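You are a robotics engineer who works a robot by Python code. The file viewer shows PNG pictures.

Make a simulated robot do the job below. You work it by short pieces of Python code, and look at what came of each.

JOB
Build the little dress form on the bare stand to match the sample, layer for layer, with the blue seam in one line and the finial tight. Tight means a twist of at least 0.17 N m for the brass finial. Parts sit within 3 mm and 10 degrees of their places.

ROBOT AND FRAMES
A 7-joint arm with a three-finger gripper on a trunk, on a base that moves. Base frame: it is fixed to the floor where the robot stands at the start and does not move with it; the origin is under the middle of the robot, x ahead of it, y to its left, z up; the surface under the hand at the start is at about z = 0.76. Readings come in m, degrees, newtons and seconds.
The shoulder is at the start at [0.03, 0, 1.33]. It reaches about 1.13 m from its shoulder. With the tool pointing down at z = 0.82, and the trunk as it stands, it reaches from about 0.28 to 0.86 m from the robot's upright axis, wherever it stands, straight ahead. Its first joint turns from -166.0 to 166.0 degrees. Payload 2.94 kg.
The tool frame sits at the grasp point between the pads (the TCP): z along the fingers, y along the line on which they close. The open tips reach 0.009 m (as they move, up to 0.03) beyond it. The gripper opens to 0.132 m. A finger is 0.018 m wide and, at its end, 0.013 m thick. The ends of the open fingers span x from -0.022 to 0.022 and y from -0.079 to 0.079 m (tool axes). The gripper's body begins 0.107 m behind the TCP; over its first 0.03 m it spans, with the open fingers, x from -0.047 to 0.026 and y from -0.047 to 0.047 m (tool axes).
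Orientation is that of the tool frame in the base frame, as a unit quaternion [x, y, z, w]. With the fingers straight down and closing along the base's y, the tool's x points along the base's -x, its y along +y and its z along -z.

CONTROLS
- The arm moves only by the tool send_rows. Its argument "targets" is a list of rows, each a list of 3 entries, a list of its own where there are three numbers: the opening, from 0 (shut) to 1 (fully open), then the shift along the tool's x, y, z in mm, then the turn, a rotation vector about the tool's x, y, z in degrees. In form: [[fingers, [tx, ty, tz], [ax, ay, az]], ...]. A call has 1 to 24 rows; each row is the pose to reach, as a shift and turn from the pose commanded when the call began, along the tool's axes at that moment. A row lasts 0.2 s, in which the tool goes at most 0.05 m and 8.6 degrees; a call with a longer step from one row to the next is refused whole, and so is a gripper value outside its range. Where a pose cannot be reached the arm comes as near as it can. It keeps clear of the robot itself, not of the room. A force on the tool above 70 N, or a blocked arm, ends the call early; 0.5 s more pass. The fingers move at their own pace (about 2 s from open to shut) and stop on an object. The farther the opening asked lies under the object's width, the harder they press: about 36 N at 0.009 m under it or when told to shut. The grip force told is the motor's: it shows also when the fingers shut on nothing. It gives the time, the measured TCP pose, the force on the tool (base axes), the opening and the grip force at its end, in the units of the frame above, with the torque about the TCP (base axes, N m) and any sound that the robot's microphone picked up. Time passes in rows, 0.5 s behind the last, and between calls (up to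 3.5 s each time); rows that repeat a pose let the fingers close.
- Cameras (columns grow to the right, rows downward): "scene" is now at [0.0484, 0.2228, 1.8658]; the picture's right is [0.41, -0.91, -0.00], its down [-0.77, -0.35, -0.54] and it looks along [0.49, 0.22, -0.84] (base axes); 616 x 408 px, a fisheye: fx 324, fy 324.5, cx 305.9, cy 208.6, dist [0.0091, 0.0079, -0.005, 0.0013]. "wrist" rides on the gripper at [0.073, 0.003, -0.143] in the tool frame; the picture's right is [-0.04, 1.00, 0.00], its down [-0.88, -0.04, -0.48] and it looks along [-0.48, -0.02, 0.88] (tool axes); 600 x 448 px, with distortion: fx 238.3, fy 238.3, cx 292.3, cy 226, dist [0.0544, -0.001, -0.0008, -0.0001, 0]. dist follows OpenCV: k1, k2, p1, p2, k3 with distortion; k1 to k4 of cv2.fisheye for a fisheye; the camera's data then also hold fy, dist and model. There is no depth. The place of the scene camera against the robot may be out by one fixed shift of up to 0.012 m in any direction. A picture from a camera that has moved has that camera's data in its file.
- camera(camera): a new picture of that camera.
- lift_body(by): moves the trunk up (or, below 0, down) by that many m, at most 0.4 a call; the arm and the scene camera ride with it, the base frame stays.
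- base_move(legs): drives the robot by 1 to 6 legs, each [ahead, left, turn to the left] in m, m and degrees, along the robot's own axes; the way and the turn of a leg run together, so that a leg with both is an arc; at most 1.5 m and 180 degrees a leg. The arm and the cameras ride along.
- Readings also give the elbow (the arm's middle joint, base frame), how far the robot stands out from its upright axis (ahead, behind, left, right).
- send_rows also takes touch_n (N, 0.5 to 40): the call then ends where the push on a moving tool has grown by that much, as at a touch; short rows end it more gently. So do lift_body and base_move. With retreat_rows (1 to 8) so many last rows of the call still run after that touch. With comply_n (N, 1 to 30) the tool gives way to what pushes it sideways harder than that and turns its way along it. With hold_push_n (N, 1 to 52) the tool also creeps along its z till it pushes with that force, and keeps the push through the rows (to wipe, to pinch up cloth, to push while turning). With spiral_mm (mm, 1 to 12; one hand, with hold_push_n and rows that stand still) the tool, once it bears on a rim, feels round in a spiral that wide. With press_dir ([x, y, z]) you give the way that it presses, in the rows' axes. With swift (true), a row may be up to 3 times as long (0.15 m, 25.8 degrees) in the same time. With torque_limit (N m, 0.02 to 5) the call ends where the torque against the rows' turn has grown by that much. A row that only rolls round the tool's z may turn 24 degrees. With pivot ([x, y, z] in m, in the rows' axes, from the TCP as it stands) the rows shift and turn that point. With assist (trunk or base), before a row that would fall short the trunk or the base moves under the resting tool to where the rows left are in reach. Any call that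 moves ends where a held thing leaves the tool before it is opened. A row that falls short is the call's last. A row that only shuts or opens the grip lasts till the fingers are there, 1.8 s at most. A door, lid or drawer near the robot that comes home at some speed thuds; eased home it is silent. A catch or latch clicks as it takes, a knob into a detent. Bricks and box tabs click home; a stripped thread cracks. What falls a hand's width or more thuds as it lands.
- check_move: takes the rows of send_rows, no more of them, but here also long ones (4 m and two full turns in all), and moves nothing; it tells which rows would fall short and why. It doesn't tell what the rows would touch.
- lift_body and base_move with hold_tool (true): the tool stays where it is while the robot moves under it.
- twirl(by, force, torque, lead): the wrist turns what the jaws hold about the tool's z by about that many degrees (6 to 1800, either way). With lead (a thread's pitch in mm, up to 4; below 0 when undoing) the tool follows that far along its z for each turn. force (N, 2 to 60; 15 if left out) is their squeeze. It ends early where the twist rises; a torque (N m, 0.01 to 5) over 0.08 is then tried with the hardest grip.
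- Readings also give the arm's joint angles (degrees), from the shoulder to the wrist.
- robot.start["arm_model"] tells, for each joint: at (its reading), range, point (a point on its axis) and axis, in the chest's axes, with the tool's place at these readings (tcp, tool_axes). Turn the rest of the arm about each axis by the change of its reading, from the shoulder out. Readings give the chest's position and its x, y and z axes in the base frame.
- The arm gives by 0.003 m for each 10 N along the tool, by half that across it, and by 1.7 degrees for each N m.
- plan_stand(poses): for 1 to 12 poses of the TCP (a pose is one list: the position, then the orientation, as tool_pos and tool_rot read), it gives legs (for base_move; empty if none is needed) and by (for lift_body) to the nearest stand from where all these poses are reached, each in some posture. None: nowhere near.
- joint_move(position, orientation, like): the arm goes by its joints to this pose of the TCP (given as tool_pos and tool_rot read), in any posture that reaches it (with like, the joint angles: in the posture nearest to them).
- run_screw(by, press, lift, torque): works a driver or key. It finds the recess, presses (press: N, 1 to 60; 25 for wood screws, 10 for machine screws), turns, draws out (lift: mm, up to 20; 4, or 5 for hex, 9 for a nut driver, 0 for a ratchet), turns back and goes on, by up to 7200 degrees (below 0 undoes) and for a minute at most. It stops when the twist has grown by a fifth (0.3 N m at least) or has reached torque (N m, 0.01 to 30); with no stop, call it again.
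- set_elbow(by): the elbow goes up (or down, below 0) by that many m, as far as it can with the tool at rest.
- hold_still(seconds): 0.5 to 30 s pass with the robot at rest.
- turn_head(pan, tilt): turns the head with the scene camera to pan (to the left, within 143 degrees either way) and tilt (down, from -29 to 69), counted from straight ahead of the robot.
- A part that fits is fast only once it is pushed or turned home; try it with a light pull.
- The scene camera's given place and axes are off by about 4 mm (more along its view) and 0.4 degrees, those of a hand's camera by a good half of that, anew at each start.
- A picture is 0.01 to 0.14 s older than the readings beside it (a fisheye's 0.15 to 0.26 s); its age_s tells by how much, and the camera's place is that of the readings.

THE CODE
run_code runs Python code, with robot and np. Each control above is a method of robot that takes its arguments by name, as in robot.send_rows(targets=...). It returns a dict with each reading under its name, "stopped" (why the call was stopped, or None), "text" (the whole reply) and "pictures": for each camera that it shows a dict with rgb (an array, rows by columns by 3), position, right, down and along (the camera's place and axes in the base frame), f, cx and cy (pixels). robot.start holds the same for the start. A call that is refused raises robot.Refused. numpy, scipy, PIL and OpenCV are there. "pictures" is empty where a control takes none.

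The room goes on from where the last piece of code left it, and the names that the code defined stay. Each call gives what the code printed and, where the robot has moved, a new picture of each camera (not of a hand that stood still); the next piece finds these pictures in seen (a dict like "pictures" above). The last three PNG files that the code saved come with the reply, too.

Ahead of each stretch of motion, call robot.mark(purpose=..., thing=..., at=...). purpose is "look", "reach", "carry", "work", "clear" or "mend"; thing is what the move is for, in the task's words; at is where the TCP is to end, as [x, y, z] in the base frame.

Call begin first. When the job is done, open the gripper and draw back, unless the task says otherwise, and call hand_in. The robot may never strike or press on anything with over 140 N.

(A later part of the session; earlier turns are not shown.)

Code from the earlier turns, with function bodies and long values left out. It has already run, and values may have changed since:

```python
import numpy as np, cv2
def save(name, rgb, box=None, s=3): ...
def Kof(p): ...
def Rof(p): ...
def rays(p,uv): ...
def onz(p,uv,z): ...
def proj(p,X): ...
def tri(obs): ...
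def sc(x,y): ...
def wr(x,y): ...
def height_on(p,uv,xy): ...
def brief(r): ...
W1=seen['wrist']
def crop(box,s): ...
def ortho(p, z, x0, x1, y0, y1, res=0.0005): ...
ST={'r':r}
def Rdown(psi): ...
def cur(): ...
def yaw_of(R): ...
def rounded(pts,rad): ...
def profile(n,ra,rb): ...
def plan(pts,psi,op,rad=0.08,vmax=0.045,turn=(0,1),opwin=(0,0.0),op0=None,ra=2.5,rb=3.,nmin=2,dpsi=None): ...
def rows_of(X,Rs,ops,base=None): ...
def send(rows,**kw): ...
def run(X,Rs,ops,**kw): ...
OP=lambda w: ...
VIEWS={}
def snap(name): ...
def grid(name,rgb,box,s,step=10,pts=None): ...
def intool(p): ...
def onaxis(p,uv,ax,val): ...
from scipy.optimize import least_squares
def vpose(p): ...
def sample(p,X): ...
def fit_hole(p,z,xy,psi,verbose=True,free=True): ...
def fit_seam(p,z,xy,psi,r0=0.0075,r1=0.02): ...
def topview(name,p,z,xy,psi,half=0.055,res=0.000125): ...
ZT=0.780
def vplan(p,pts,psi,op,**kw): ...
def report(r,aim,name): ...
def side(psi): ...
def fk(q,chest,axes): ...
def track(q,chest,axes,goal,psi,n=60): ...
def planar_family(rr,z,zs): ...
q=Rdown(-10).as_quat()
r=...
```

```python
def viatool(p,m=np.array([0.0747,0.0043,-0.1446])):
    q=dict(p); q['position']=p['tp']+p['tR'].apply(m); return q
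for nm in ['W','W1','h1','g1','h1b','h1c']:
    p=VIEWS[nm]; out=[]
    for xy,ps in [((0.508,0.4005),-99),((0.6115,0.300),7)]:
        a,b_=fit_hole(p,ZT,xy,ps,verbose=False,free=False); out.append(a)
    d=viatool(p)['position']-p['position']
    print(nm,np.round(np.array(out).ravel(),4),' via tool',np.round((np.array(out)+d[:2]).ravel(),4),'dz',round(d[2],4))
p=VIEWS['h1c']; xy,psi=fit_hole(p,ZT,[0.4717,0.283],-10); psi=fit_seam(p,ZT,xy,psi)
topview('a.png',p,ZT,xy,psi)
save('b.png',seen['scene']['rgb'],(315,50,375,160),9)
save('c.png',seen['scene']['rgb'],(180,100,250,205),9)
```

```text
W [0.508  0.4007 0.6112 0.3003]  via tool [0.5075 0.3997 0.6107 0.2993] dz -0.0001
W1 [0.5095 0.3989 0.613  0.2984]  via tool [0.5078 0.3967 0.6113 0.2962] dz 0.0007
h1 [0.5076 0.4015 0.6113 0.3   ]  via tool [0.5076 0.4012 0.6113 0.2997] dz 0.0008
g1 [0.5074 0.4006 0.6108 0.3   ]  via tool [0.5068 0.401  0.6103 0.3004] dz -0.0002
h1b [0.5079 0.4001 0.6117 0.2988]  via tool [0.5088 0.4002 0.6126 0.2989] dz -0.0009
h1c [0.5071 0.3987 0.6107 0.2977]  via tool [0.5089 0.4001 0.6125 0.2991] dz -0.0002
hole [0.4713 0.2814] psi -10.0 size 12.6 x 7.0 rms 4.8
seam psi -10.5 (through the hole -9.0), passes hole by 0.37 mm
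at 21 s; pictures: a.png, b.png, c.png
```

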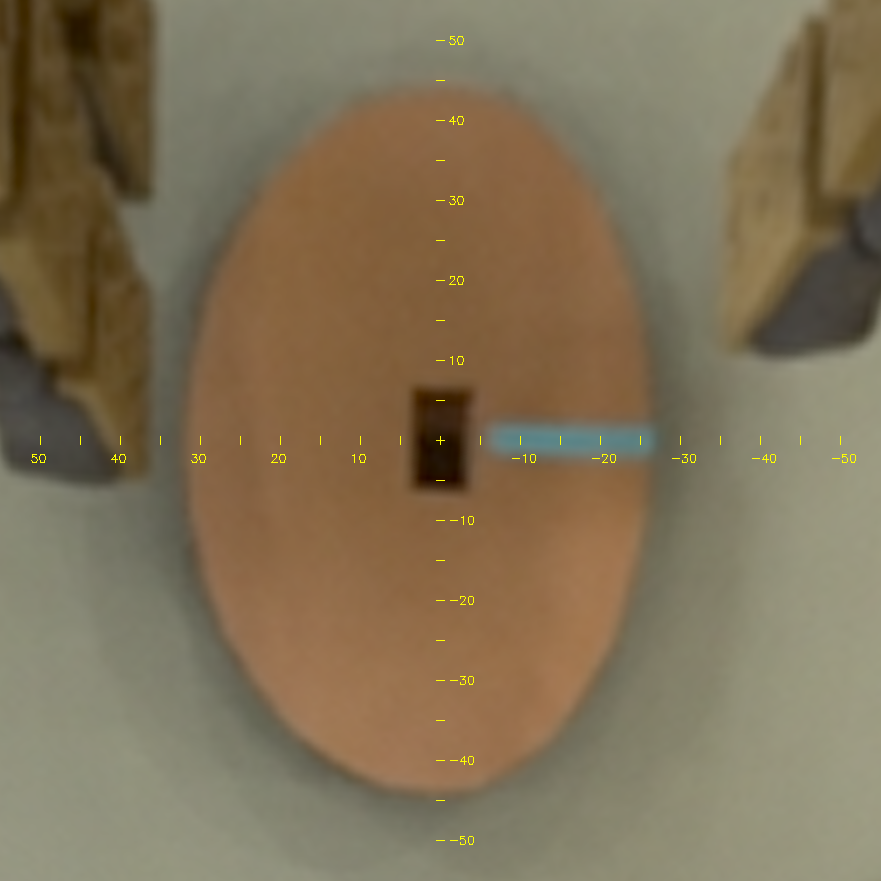

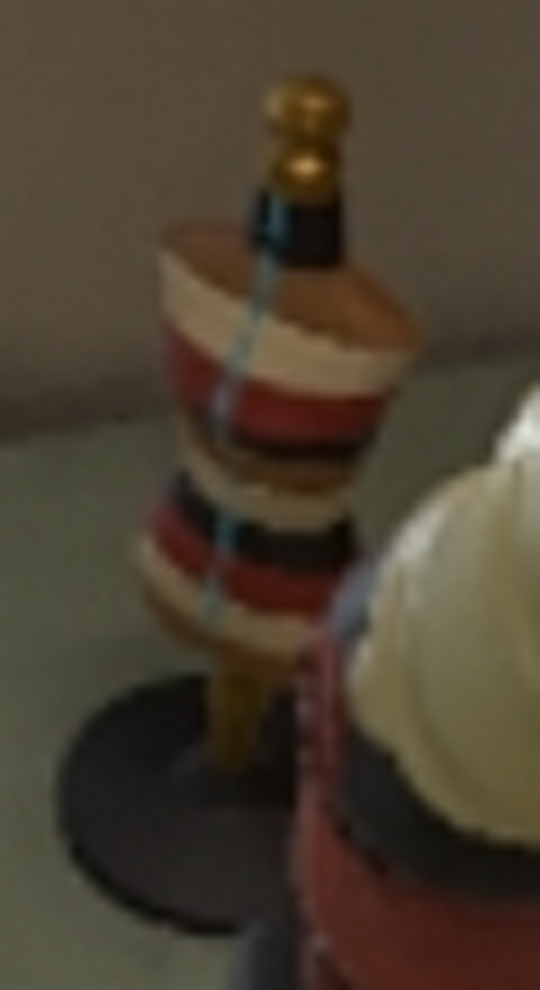

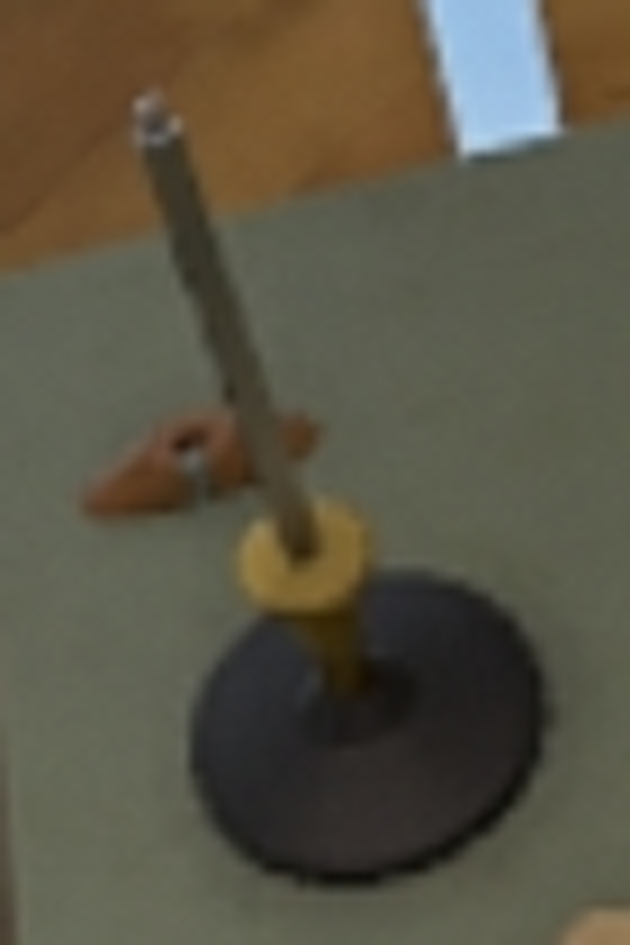

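```python
p=VIEWS['h1c']; psi=-9.8
g=xy+side(psi)*0.0025
X,Rs,ops,b=vplan(p,[[g[0],g[1],0.83],[g[0],g[1],0.792]],psi,OP(0.082),vmax=0.016,rad=0.02,turn=(0,0.6),ra=3.5)
rows=rows_of(X,Rs,ops,b)
robot.mark(purpose='reach',thing='layer 1, the large tan oval',at=list(X[-1]))
r=send(rows,touch_n=8); p=report(r,X[-1],'pre1')
vp,vR=vpose(p)
hx,hp=fit_hole(p,ZT,xy,psi); h=vR.inv().apply(np.r_[hx,ZT]-vp); print('hole in tool',h)
if r['stopped'] is None and abs(vp[2]-0.792)<0.003 and np.linalg.norm(h[:2]-[0,-0.0025])<0.004:
    r=send([[OP(0.052),[0,0,0],[0,0,0]]]); p=report(r,X[-1],'g1b')
    hx,hp=fit_hole(p,ZT,hx,hp); fit_seam(p,ZT,hx,hp)
    vp,vR=vpose(p); print('hole in tool',vR.inv().apply(np.r_[hx,ZT]-vp))
save('a.png',p['rgb'],(150,100,450,350),4)
```

```text
stopped None | t 25.4 | tool_pos [0.4755, 0.2856, 0.7899] | tool_rot [0.083, 0.997, 0.0, -0.001] | force [0.1, 0.2, -0.2] | torque [0.02, 0.01, 0.01] | opening 0.0826 | grip_force 0.1 | joint angles [24.1, -6.1, 40.1, 121.2, 0.1, 24.7, 5.8] | robot x, y, heading [0.0996, 0.2964, 20.6] | 
   vTCP [0.4714 0.2838 0.7909] off mm [-0.3 -0.1 -1.1] yaw -9.57 tilt [-0.15  0.02 -0.  ] cam in tool [  75.4    4.1 -144.7]
hole [0.4706 0.2824] psi -10.5 size 12.6 x 7.3 rms 4.0
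hole in tool [ 0.0006 -0.0015  0.0109]
stopped None | t 26.9 | tool_pos [0.4754, 0.2851, 0.7906] | tool_rot [0.083, 0.997, -0.001, -0.002] | force [0.3, -0.5, 2.1] | torque [-0.02, 0.01, -0.01] | opening 0.057 | grip_force 13.4 | joint angles [24.0, -6.2, 40.0, 121.3, -0.1, 24.9, 6.0] | robot x, y, heading [0.0996, 0.2964, 20.6] | 
   vTCP [0.4712 0.2844 0.7919] off mm [-0.6  0.5 -0.1] yaw -9.47 tilt [-0.07  0.14  0.  ] cam in tool [  75.7    4.6 -144.9]
    ['mean force: [0.03, 0.09, 0.48]']
hole [0.4707 0.2813] psi -11.7 size 12.8 x 7.1 rms 4.0
seam psi -9.6 (through the hole -9.3), passes hole by 0.09 mm
hole in tool [-0.0001 -0.003   0.0119]
at 27 s; pictures: scene, wrist, a.png
```

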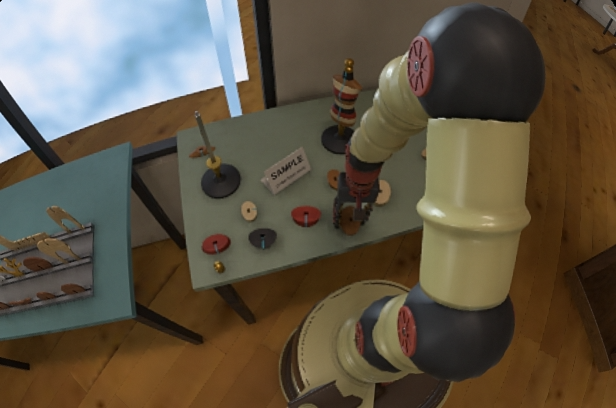

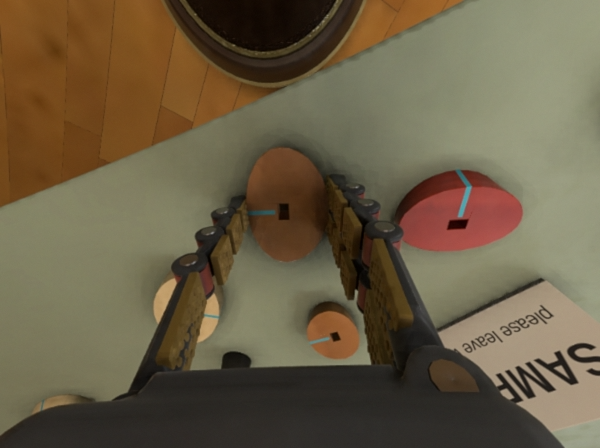

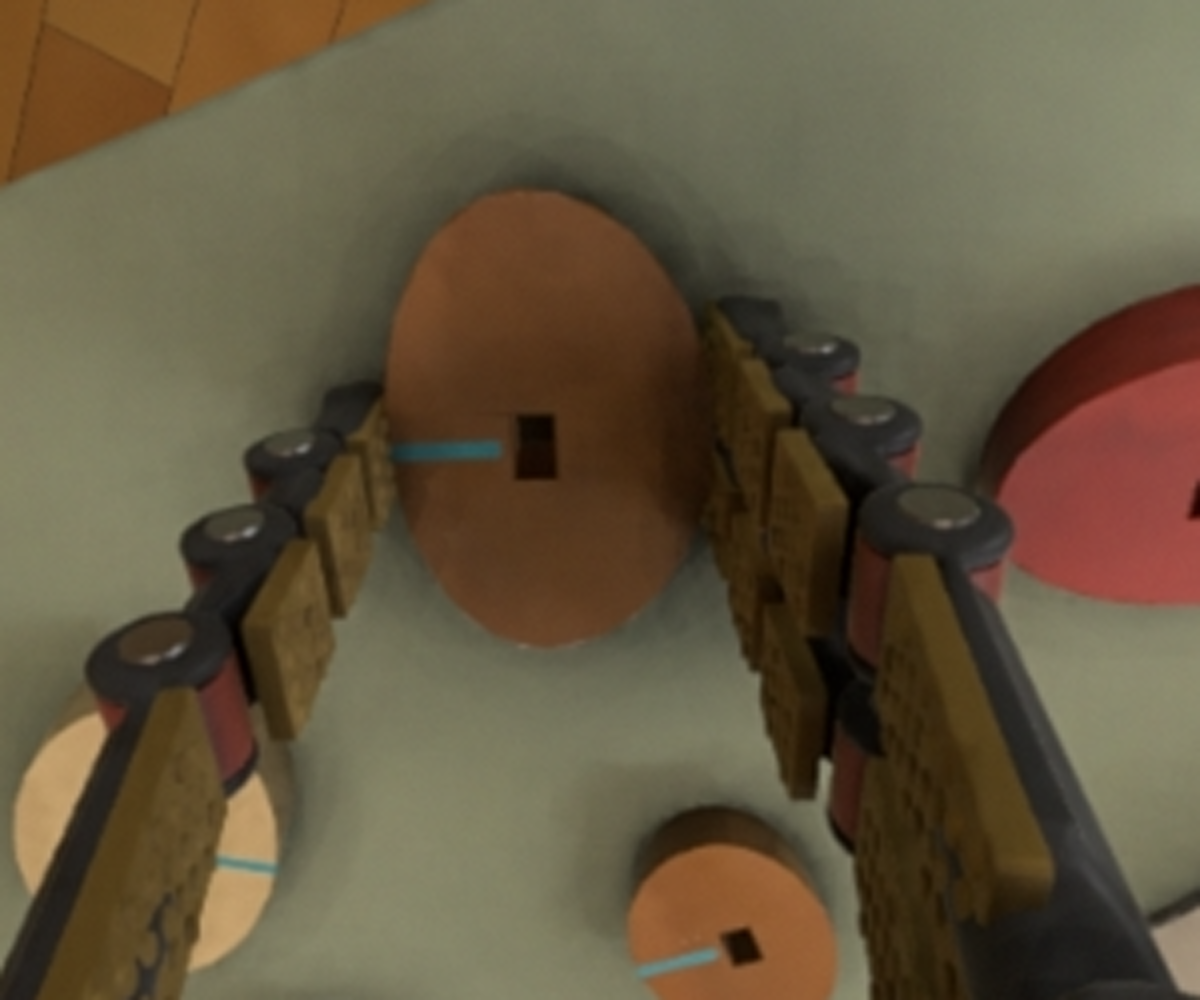

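```python
p=VIEWS['g1b']; vp,vR=vpose(p)
H1=vR.inv().apply(np.r_[hx,ZT]-vp)
X,Rs,ops,b=vplan(p,[vp+[0,0,0.12],[0.63,0.47,1.10],[0.678,0.545,1.10]],-35,OP(0.052),rad=[0.09,0.08],turn=(0.1,0.95),ra=3.5,rb=3.5)
rows=rows_of(X,Rs,ops,b); print(len(rows),robot.check_move(targets=rows)['text'])
robot.mark(purpose='carry',thing='layer 1, the large tan oval',at=[0.665,0.643,0.955])
r=send(rows); p=report(r,X[-1],'A1')
save('a.png',p['rgb'],None,2)
u=proj(p,[[0.665,0.64,1.0525],[0.665,0.64,0.865]]);print(u)
c=u.mean(0).astype(int); grid('b.png',p['rgb'],(c[0]-75,c[1]-55,c[0]+75,c[1]+55),8)
```

```text
15 every row is in reach
stopped None | t 30.4 | tool_pos [0.6816, 0.545, 1.0999] | tool_rot [0.303, 0.953, 0.001, -0.001] | force [0.3, 0.5, -0.8] | torque [0.0, -0.03, -0.02] | opening 0.057 | grip_force 14.2 | joint angles [-2.7, 13.2, 12.7, 78.3, 0.3, 75.5, 58.3] | robot x, y, heading [0.0996, 0.2964, 20.6] | 
   vTCP [0.6773 0.5444 1.1014] off mm [-0.7 -0.6  1.4] yaw -35.33 tilt [-0.04  0.09  0.  ] cam in tool [  74.8    3.8 -145.2]
[[384.2887 100.0577]
 [338.9429  98.2085]]
at 30 s; pictures: scene, wrist, a.png, b.png
```

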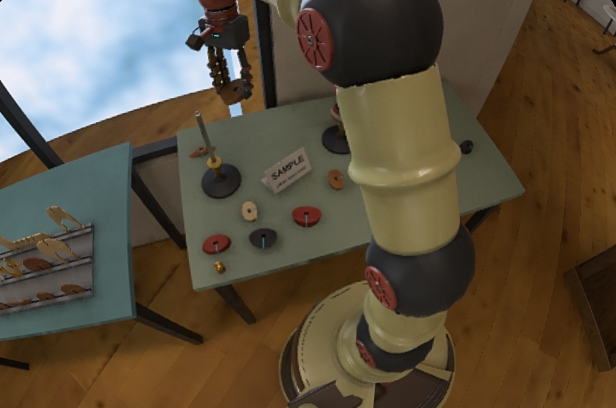

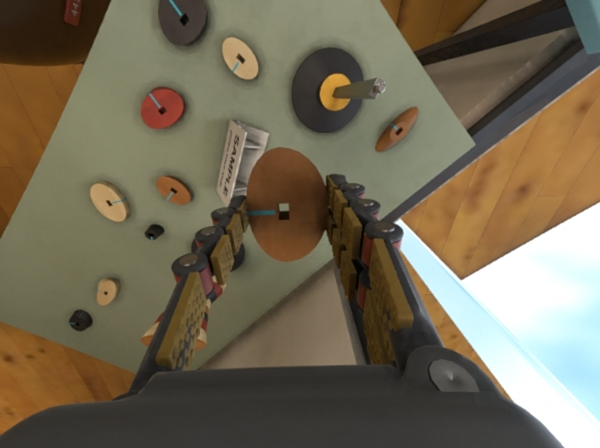

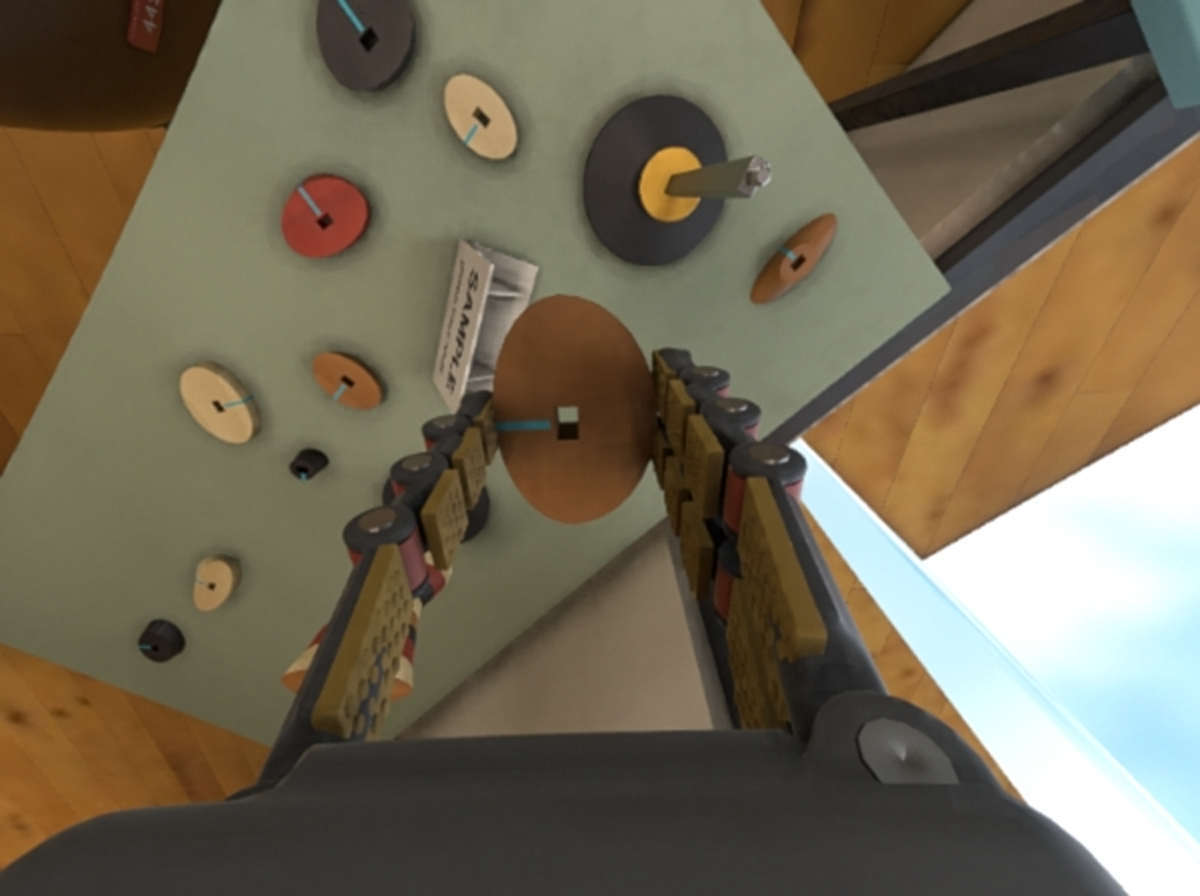

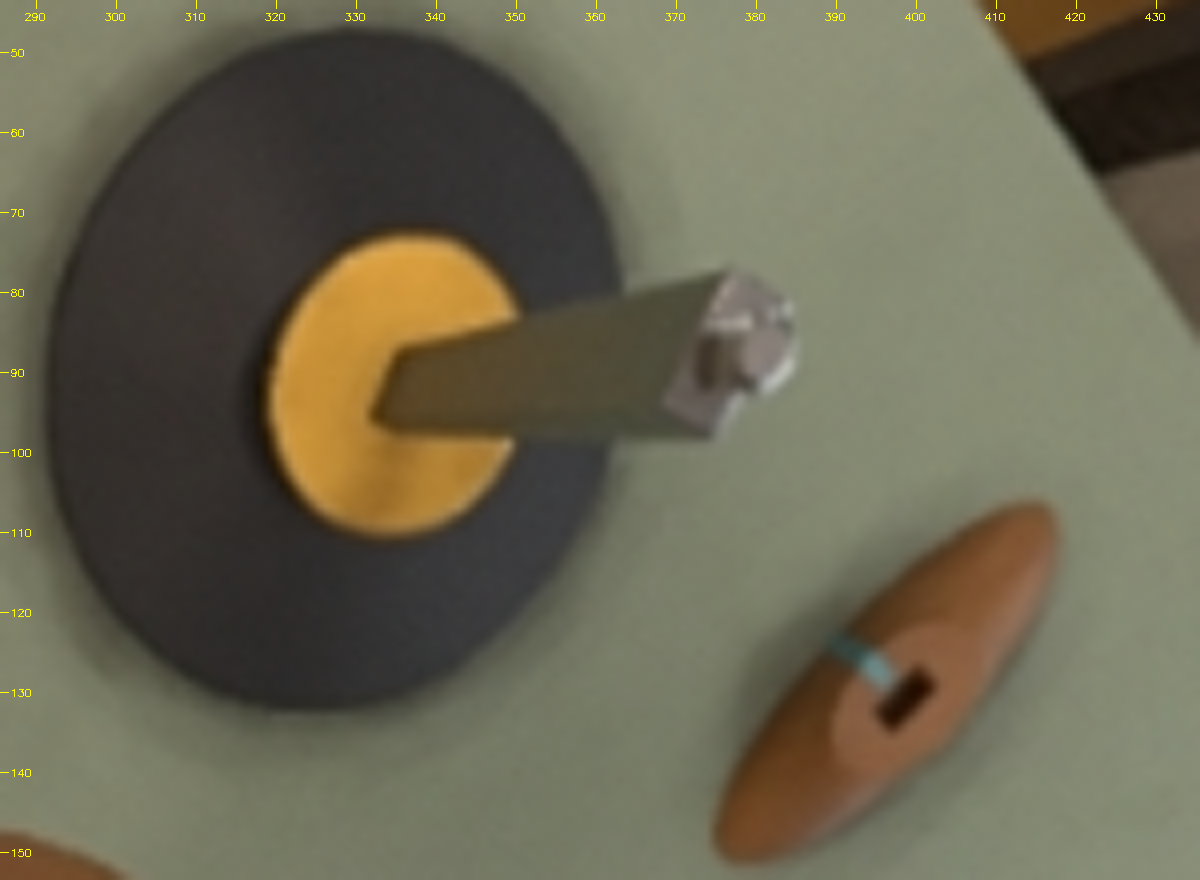

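```python
p=VIEWS['A1']
for z in (1.035,1.04,1.045,1.05):
    c=onz(p,[(376.5,77),(368.3,93.5),(374.5,98.2),(383,81.5)],z); e=c[1]-c[0];e2=c[2]-c[3]
    print(z,c.mean(0),np.linalg.norm(c-np.roll(c,1,0),axis=1),np.degrees(np.arctan2(e[1],e[0])),np.degrees(np.arctan2(e2[1],e2[0])))
def circ(p,uv,z):
    G=onz(p,uv,z)[:,:2];A=np.c_[2*G,np.ones(len(G))];s=np.linalg.lstsq(A,(G**2).sum(1),rcond=None)[0];return s[:2],np.sqrt(s[2]+s[0]**2+s[1]**2)
g_=crop((286,44),8)
col=[(319.2,94),(322,82),(329,74.5),(337,72.5),(345,75.5),(350,82),(349.5,99),(343,107.5),(334,110.3),(326,108),(321,102)]
for z in (0.855,0.862,0.87): print(z,circ(p,col,z))
bs=[(291.5,93),(296,71),(310,53.5),(330,47),(350,55),(361,71),(362.5,100),(349,122),(325,132.3),(305,125),(294.5,109)]
for z in (0.765,0.77,0.775): print(z,circ(p,bs,z))
# the base in the earlier hand picture
oo=np.array([(250,260),(330,290),(371,380),(340,465),(255,503),(180,478)],float); G=np.c_[0.85-oo[:,1]*0.0005,0.76-oo[:,0]*0.0005,np.full(6,0.777)]
for z in (0.765,0.77,0.775): print('W1',z,circ(W1,proj(W1,G),z))
for nm,xy_,ps in [('red big',(0.508,0.4005),-99),('or small',(0.6115,0.300),7),('cream s',(0.538,0.555),8),('cream big',(0.552,0.176),155)]:
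    print(nm,end=' ');fit_hole(p,ZT,xy_,ps)
topview('a.png',p,1.043,onz(p,[(375.6,87.6)],1.043)[0,:2],-55,half=0.015,res=0.00004)
grid('b.png',p['rgb'],(355,68,395,108),22,5)
```

```text
1.035 [0.6574 0.643  1.035 ] [0.006  0.0111 0.0061 0.0114] -60.356526757558996 -60.08590620803264
1.04 [0.6566 0.6418 1.04  ] [0.0059 0.0108 0.0059 0.0111] -60.35652675755879 -60.08590620803293
1.045 [0.6558 0.6405 1.045 ] [0.0057 0.0105 0.0058 0.0108] -60.35652675755887 -60.08590620803322
1.05 [0.655  0.6393 1.05  ] [0.0056 0.0103 0.0057 0.0105] -60.35652675755895 -60.08590620803271
0.855 (array([0.6566, 0.641 ]), np.float64(0.022619166855567144))
0.862 (array([0.656 , 0.6401]), np.float64(0.02221349386557673))
0.87 (array([0.6553, 0.6391]), np.float64(0.021749867591307242))
0.765 (array([0.6572, 0.641 ]), np.float64(0.06235509515363292))
0.77 (array([0.6569, 0.6404]), np.float64(0.061705968616536676))
0.775 (array([0.6565, 0.6399]), np.float64(0.061056842079437575))
W1 0.765 (array([0.6621, 0.6403]), np.float64(0.062034204089210246))
W1 0.77 (array([0.6609, 0.6378]), np.float64(0.06136974174892378))
W1 0.775 (array([0.6597, 0.6353]), np.float64(0.06070527940863441))
red big hole [0.5046 0.3986] psi -97.3 size 12.4 x 7.5 rms 4.2
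or small hole [0.6079 0.2976] psi 8.7 size 12.0 x 7.3 rms 3.1
cream s hole [0.5334 0.5567] psi 10.8 size 12.3 x 6.7 rms 5.7
cream big hole [0.5476 0.1737] psi -23.3 size 12.0 x 7.0 rms 5.2
at 30 s; pictures: a.png, b.png
```

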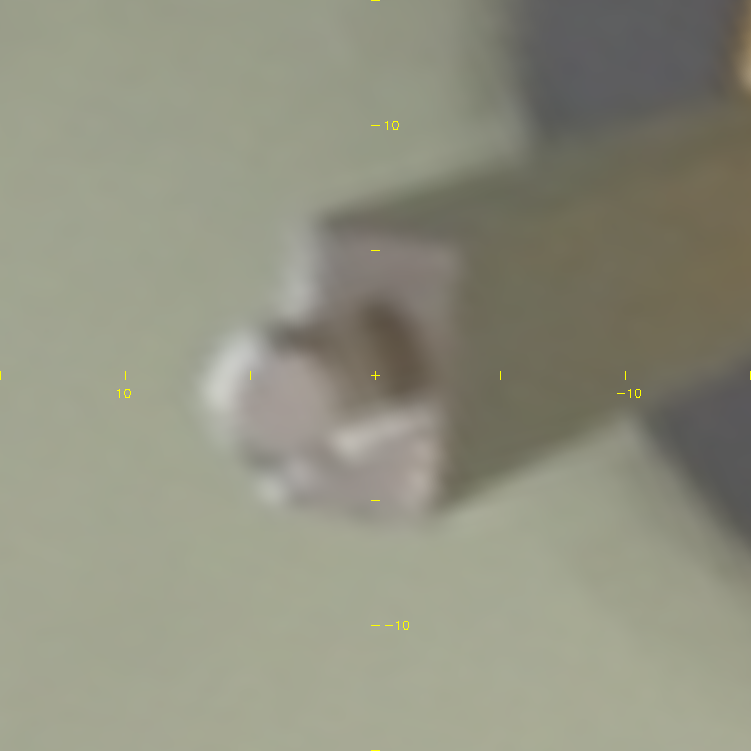

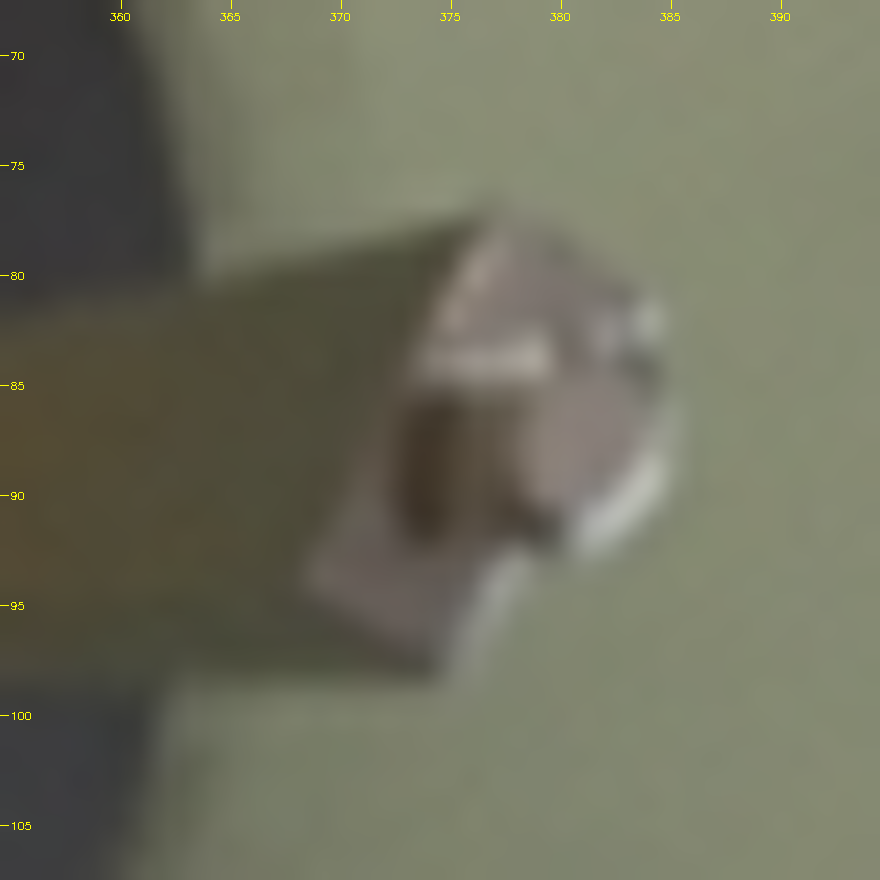

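```python
ROD=np.array([0.656,0.6405]);PSI=-60.
def tcp_for(xy,psi,off,z):
    d=Rdown(psi).apply([off[0],off[1],0]); return np.array([xy[0]-d[0],xy[1]-d[1],z])
p=VIEWS['A1']
goal=tcp_for(ROD,PSI,(0.055,-0.003),1.091)
X,Rs,ops,b=vplan(p,[goal],PSI,OP(0.052),ra=2,rb=2.5)
rows=rows_of(X,Rs,ops,b)
r=send(rows); p=report(r,X[-1],'B1')
u=proj(p,[[*ROD,1.055],[*ROD,1.044]]);print(u)
c=u.mean(0).astype(int); grid('b.png',p['rgb'],(c[0]-25,c[1]-25,c[0]+25,c[1]+25),18,5)
save('a.png',p['rgb'],(200,60,380,280),5)
```

```text
stopped None | t 32.8 | tool_pos [0.6917, 0.5948, 1.0893] | tool_rot [0.499, 0.866, 0.002, -0.001] | force [0.0, 0.2, -0.3] | torque [0.01, 0.01, -0.02] | opening 0.057 | grip_force 13.3 | joint angles [-6.5, 17.6, 12.2, 74.0, 0.2, 75.8, 86.8] | robot x, y, heading [0.0996, 0.2964, 20.6] | 
   vTCP [0.6877 0.595  1.0899] off mm [ 1.6  0.6 -1.1] yaw -59.92 tilt [ 0.14  0.01 -0.  ] cam in tool [  73.8    3.  -144.3]
[[277.2003 123.8482]
 [277.9975 122.3334]]
at 33 s; pictures: scene, wrist, b.png, a.png
```

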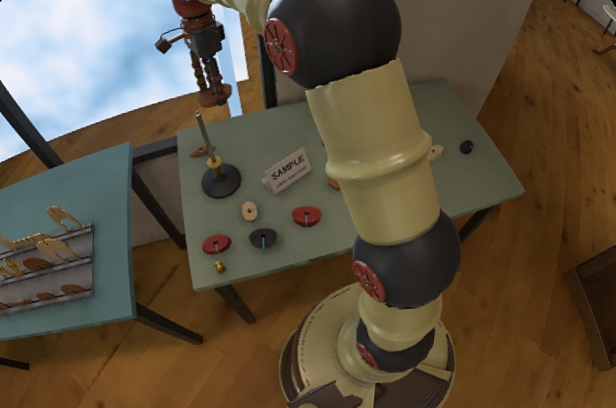

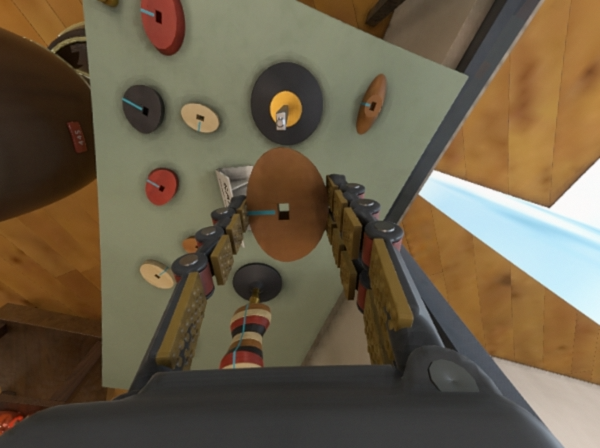

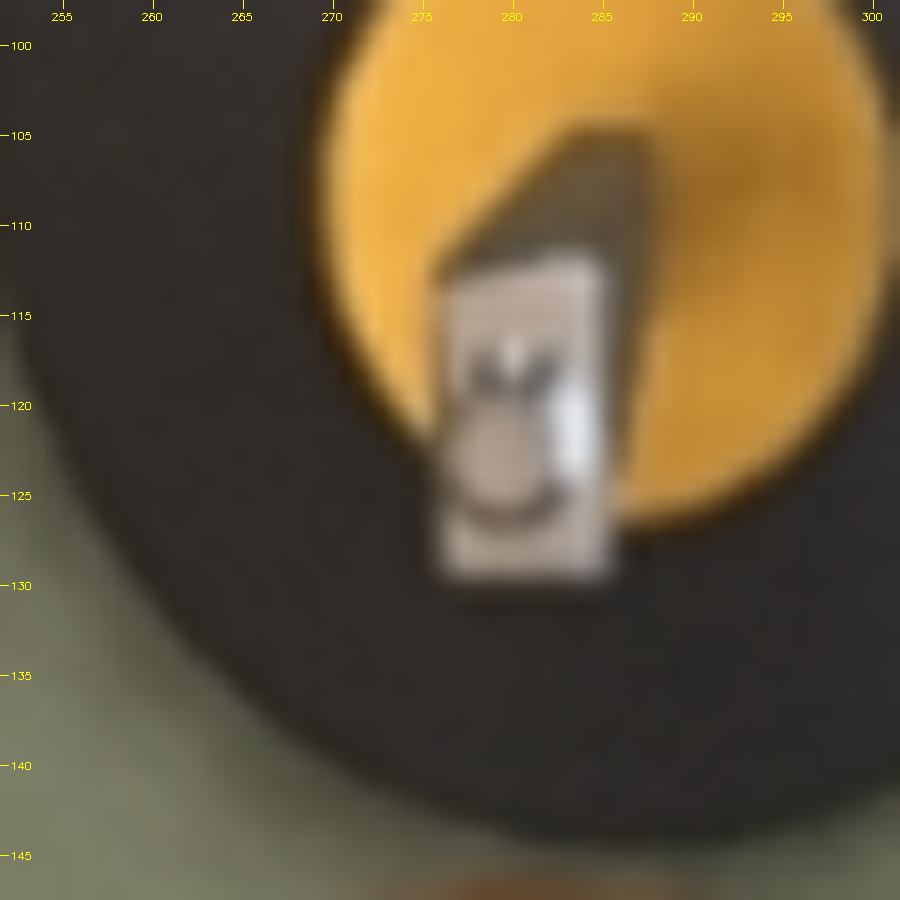

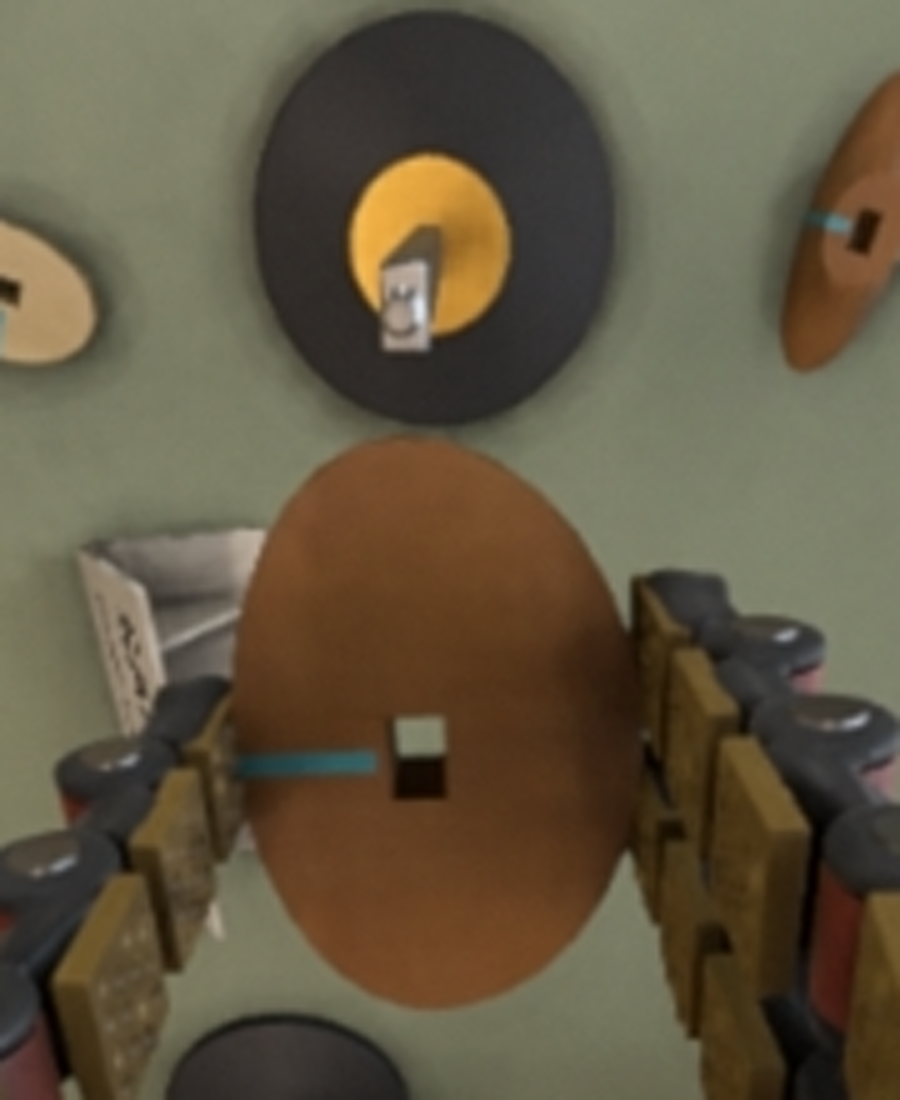

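```python
p=VIEWS['B1'];vp,vR=vpose(p)
cs=[(275.8,112.6),(275.95,129.7),(285.2,129.7),(285.1,112.0)]
c=onz(p,cs,1.044);print(c.mean(0),np.linalg.norm(c-np.roll(c,1,0),axis=1),[np.degrees(np.arctan2(e[1],e[0])) for e in (c[1]-c[0],c[2]-c[3])])
ct=proj(p,c.mean(0))[0]
ca=proj(VIEWS['A1'],onz(VIEWS['A1'],[(376.5,77),(368.3,93.5),(374.5,98.2),(383,81.5)],1.044).mean(0))[0]
print('flat top',tri([(p,ct),(VIEWS['A1'],ca)]),'stud',tri([(p,(279.6,122.7)),(VIEWS['A1'],(380.8,87.7))]))
col=[(269.2,108),(272,117.5),(286,126.8),(296,121.5),(301,109)]
print(circ(p,col,0.862))
print('rod in tool',vR.inv().apply(c.mean(0)-vp),'stud',vR.inv().apply(onz(p,[(279.6,122.7)],1.055)[0]-vp),'hole',H1)
def shift_px(a,b,box):
    x0,y0,x1,y1=box
    A=a['rgb'].astype(np.float32);B=b['rgb'].astype(np.float32)
    A=A[...,2]-A[...,0];B=B[...,2]-B[...,0]
    M=np.eye(2,3,dtype=np.float32);M[0,2]=x0;M[1,2]=y0
    cc,M=cv2.findTransformECC(A[y0:y1,x0:x1],B,M,cv2.MOTION_TRANSLATION,(3,100,1e-6),None,1); return cc,M[0,2]-x0,M[1,2]-y0
print(shift_px(VIEWS['g1b'],p,(254,204,277,222)))
im=np.hstack([VIEWS['g1b']['rgb'][195:230,265:300],p['rgb'][195:230,265:300]]); save('a.png',im,None,16)
save('b.png',p['rgb'][::-1,::-1],(600-295,448-375,600-205,448-255),8)
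```

```text
[0.6573 0.642  1.044 ] [0.0066 0.0112 0.0068 0.0115] [np.float64(-63.906315071018504), np.float64(-62.949560401083126)]
flat top (array([0.657 , 0.6418, 1.0395]), [0.0003, 0.0003]) stud (array([0.6571, 0.6416, 1.0517]), [0.0001, 0.0001])
(array([0.6564, 0.6418]), np.float64(0.02188090200007561))
rod in tool [ 0.0559 -0.0028  0.0461] stud [ 0.0559 -0.0029  0.0351] hole [-0.0001 -0.003   0.0119]
(0.9984526515201495, np.float32(0.08621216), np.float32(-0.001739502))
at 33 s; pictures: a.png, b.png
```

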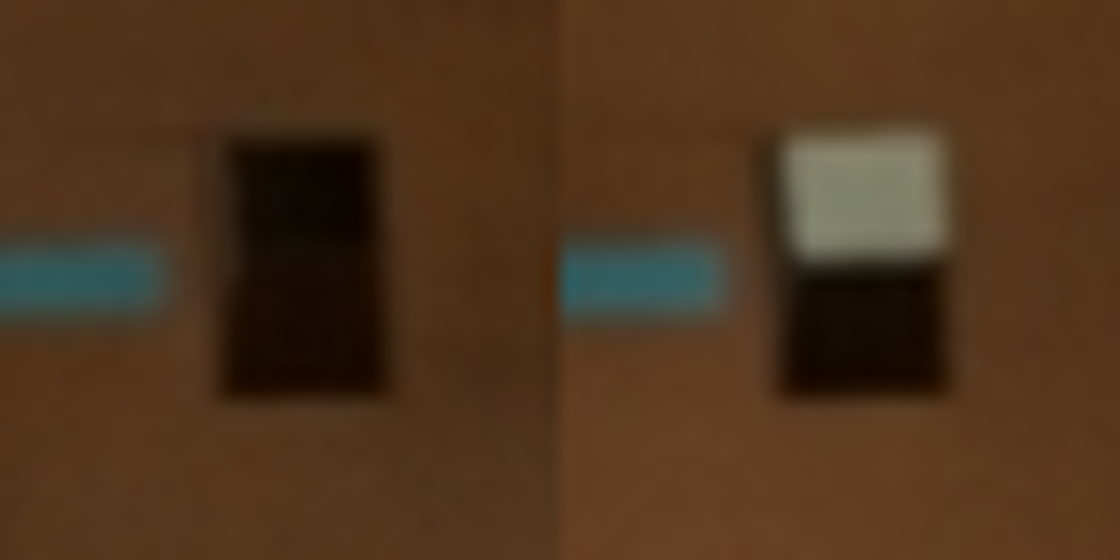

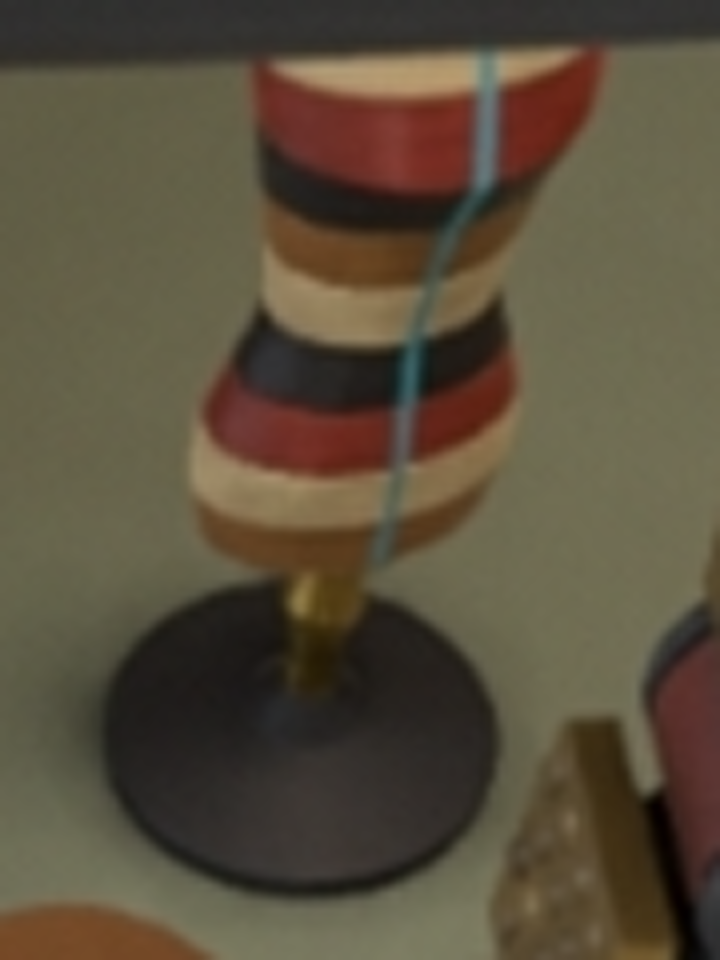

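```python
ROD=np.array([0.6572,0.6419]);PSI=-62.
goal=tcp_for(ROD,PSI,H1,1.087)
X,Rs,ops,b=vplan(p,[goal+[0,0,0.002],goal],PSI,OP(0.052),vmax=0.02,ra=2,rb=2.5,rad=0.01)
rows=rows_of(X,Rs,ops,b)
r=send(rows); p=report(r,X[-1],'C1')
vp,vR=vpose(p)
u=proj(p,[[*ROD,1.052],[*ROD,1.040]]);print(u, proj(p,[vp+vR.apply([H1[0],H1[1],vp[2]-z]) for z in (1.052,1.040)]))
grid('a.png',p['rgb'],(265,190,302,227),24,5)
save('b.png',robot.camera(camera='scene')['pictures']['scene']['rgb'],(170,70,240,140),12)
```

```text
stopped None | t 34.4 | tool_pos [0.663, 0.6441, 1.0853] | tool_rot [0.514, 0.858, 0.001, 0.0] | force [0.7, -1.0, -0.6] | torque [-0.01, -0.03, -0.02] | opening 0.057 | grip_force 13.7 | joint angles [-11.6, 17.4, 12.5, 74.4, 0.1, 75.3, 93.9] | robot x, y, heading [0.0996, 0.2964, 20.6] | 
   vTCP [0.6593 0.6446 1.0866] off mm [-0.5  1.2 -0.4] yaw -61.95 tilt [ 0.01 -0.12  0.  ] cam in tool [  73.8    3.3 -145. ]
[[284.2649 200.8625]
 [284.6349 195.4498]] [[284.4022 199.3915]
 [284.7949 194.0485]]
at 34 s; pictures: scene, wrist, a.png, b.png
```

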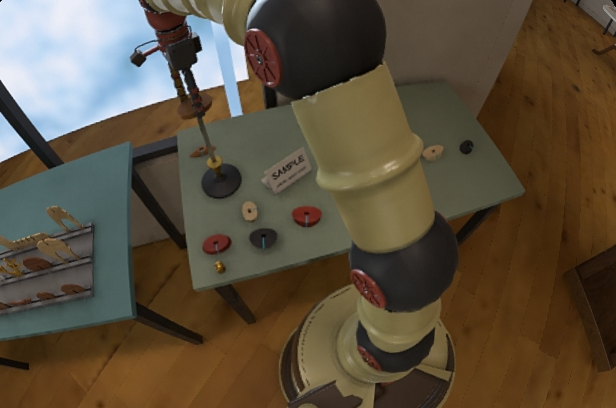

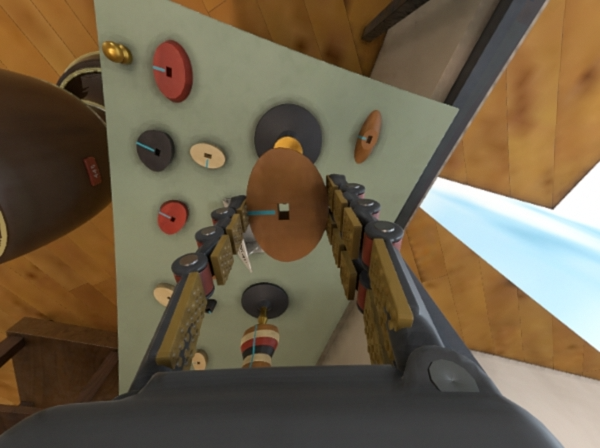

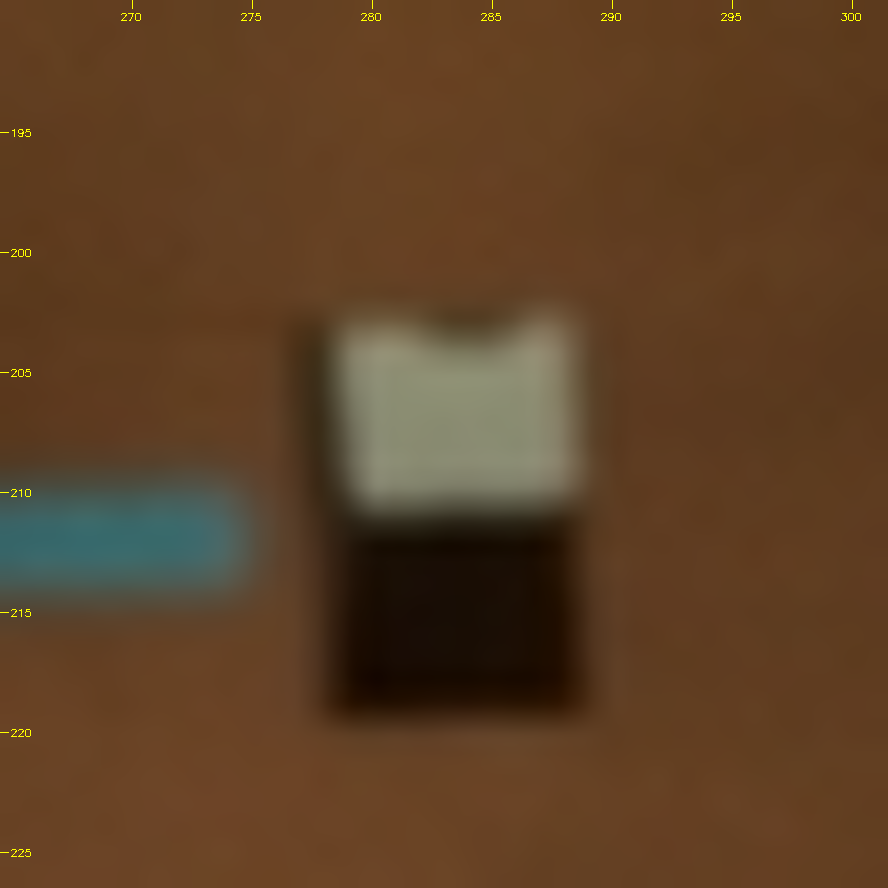

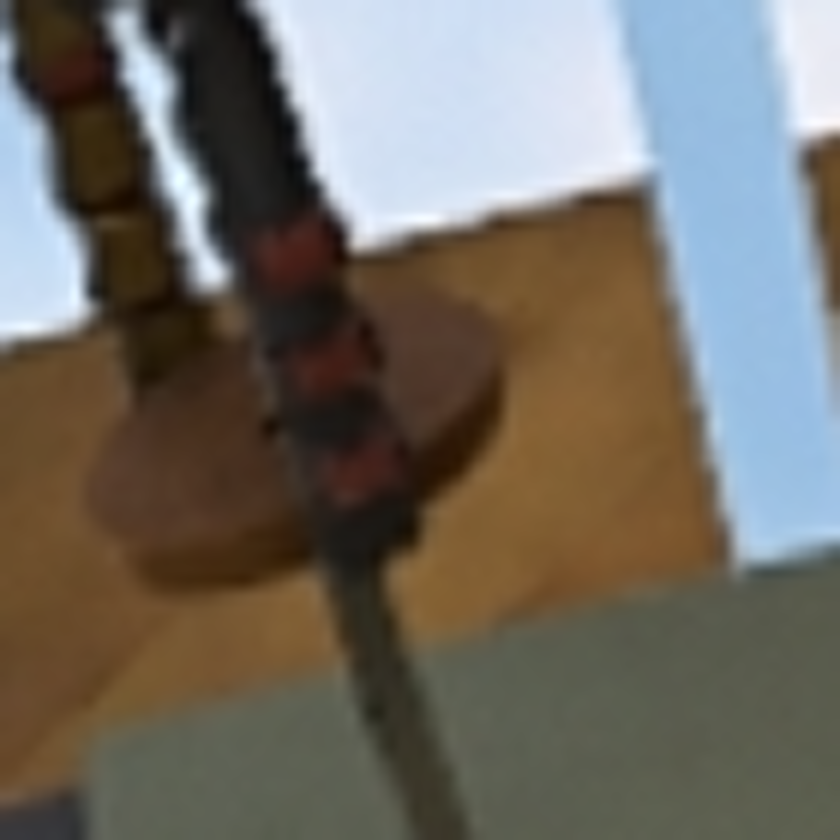

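```python
goal=tcp_for(ROD,PSI,H1,1.056)
X,Rs,ops,b=vplan(p,[goal+[0,0,0.024],goal],PSI,OP(0.052),vmax=0.004,ra=1,rb=1,rad=0.002)
rows=rows_of(X,Rs,ops,b)
r=send(rows,touch_n=3); p=report(r,X[-1],'D1')
grid('a.png',p['rgb'],(265,190,302,237),20,5)
```

```text
stopped stopped in row 8: the force on the tool changed by as much as was asked; the commanded pose now lies on the row's line, as far along as the tool got | t 36.4 | tool_pos [0.6661, 0.6424, 1.0664] | tool_rot [0.515, 0.857, 0.002, 0.0] | force [0.4, 1.6, 0.5] | torque [0.02, -0.03, 0.0] | opening 0.057 | grip_force 14.2 | joint angles [-11.4, 17.3, 13.7, 75.7, 0.2, 72.9, 93.8] | robot x, y, heading [0.0996, 0.2964, 20.6] | 
   vTCP [0.6589 0.6426 1.0667] off mm [-0.9 -0.8 10.7] yaw -62.02 tilt [ 0.03 -0.06 -0.  ] cam in tool [  75.3    0.3 -143.9]
    ["stopped in row 8: the force on the tool changed by as much as was asked; the commanded pose now lies on the row's line, as far along as the tool got"]
at 36 s; pictures: scene, wrist, a.png
```

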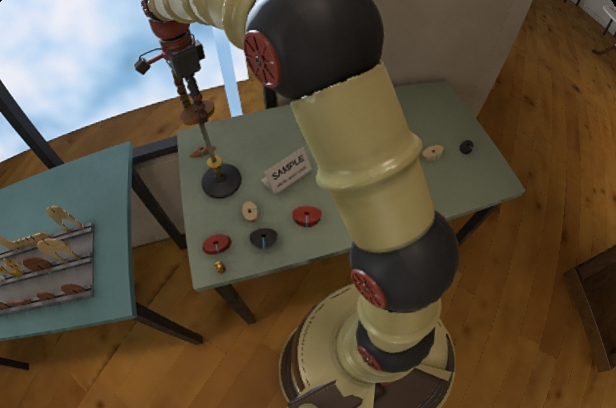

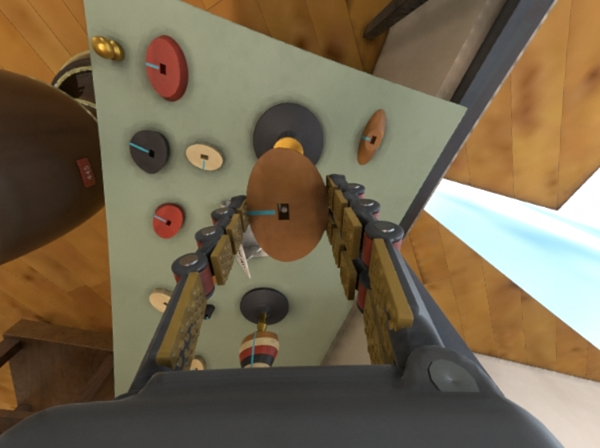

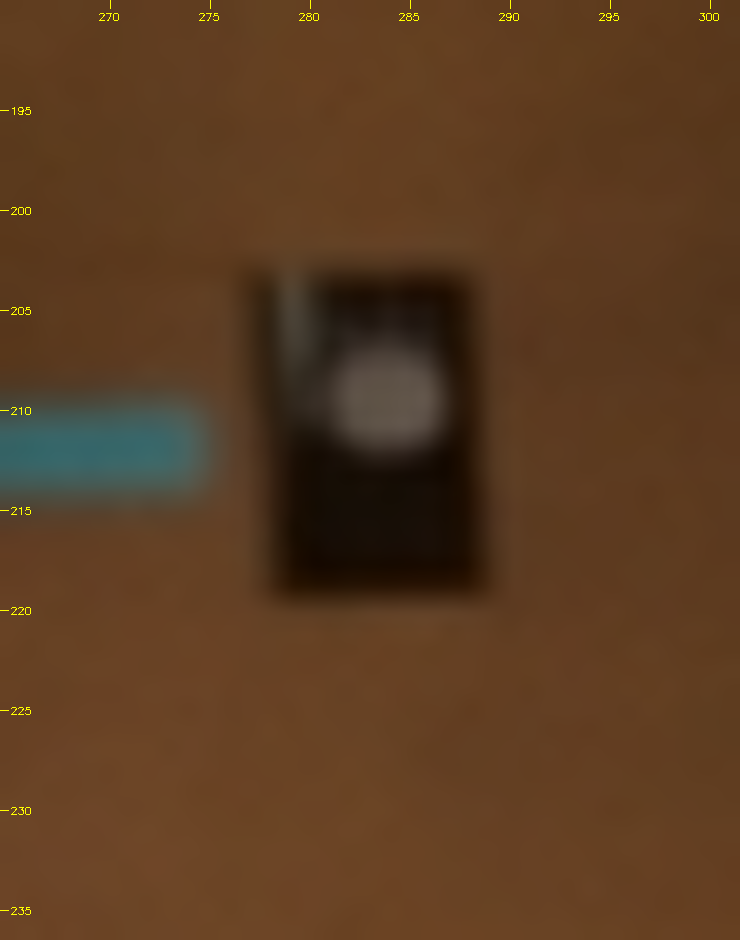

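```python
def stud_px(p,guess,rad=3):
    g=p['rgb'].astype(float).mean(2); u0,v0=guess
    for it in range(3):
        uu,vv=np.meshgrid(np.arange(round(u0)-rad-1,round(u0)+rad+2),np.arange(round(v0)-rad-1,round(v0)+rad+2))
        I=g[vv,uu];w=np.clip(I-0.6*I[np.hypot(uu-u0,vv-v0)<2.5].max(),0,None)*(np.hypot(uu-u0,vv-v0)<=rad+.5);u0=(w*uu).sum()/w.sum();v0=(w*vv).sum()/w.sum()
    return u0,v0
vp,vR=vpose(p); s=stud_px(p,(284,209.4)); print(s,vR.inv().apply(onz(p,[s],1.052)[0]-vp),H1)
rows=[[OP(0.052),[0,0.7,0],[0,0,0]]]+[[OP(0.052),[0,0.7,z],[0,0,0]] for z in (1.5,4,7,11,15,19)]
r=send(rows,touch_n=4); p=report(r,X[-1],'E1')
grid('a.png',p['rgb'],(265,190,302,237),20,5)
```

```text
(np.float64(283.95482233502537), np.float64(209.45812182741116)) [ 0.0001 -0.0028  0.0147] [-0.0001 -0.003   0.0119]
stopped None | t 38.2 | tool_pos [0.6633, 0.6429, 1.0452] | tool_rot [0.515, 0.857, 0.002, -0.001] | force [-1.3, 2.6, -0.9] | torque [0.02, 0.05, -0.03] | opening 0.057 | grip_force 14.2 | joint angles [-11.4, 17.4, 14.8, 76.8, 0.2, 70.6, 93.7] | robot x, y, heading [0.0996, 0.2964, 20.6] | 
   vTCP [0.6591 0.6421 1.0473] off mm [-0.7 -1.3 -8.7] yaw -61.95 tilt [0.07 0.04 0.  ] cam in tool [  73.1    2.4 -145.7]
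at 38 s; pictures: scene, wrist, a.png
```

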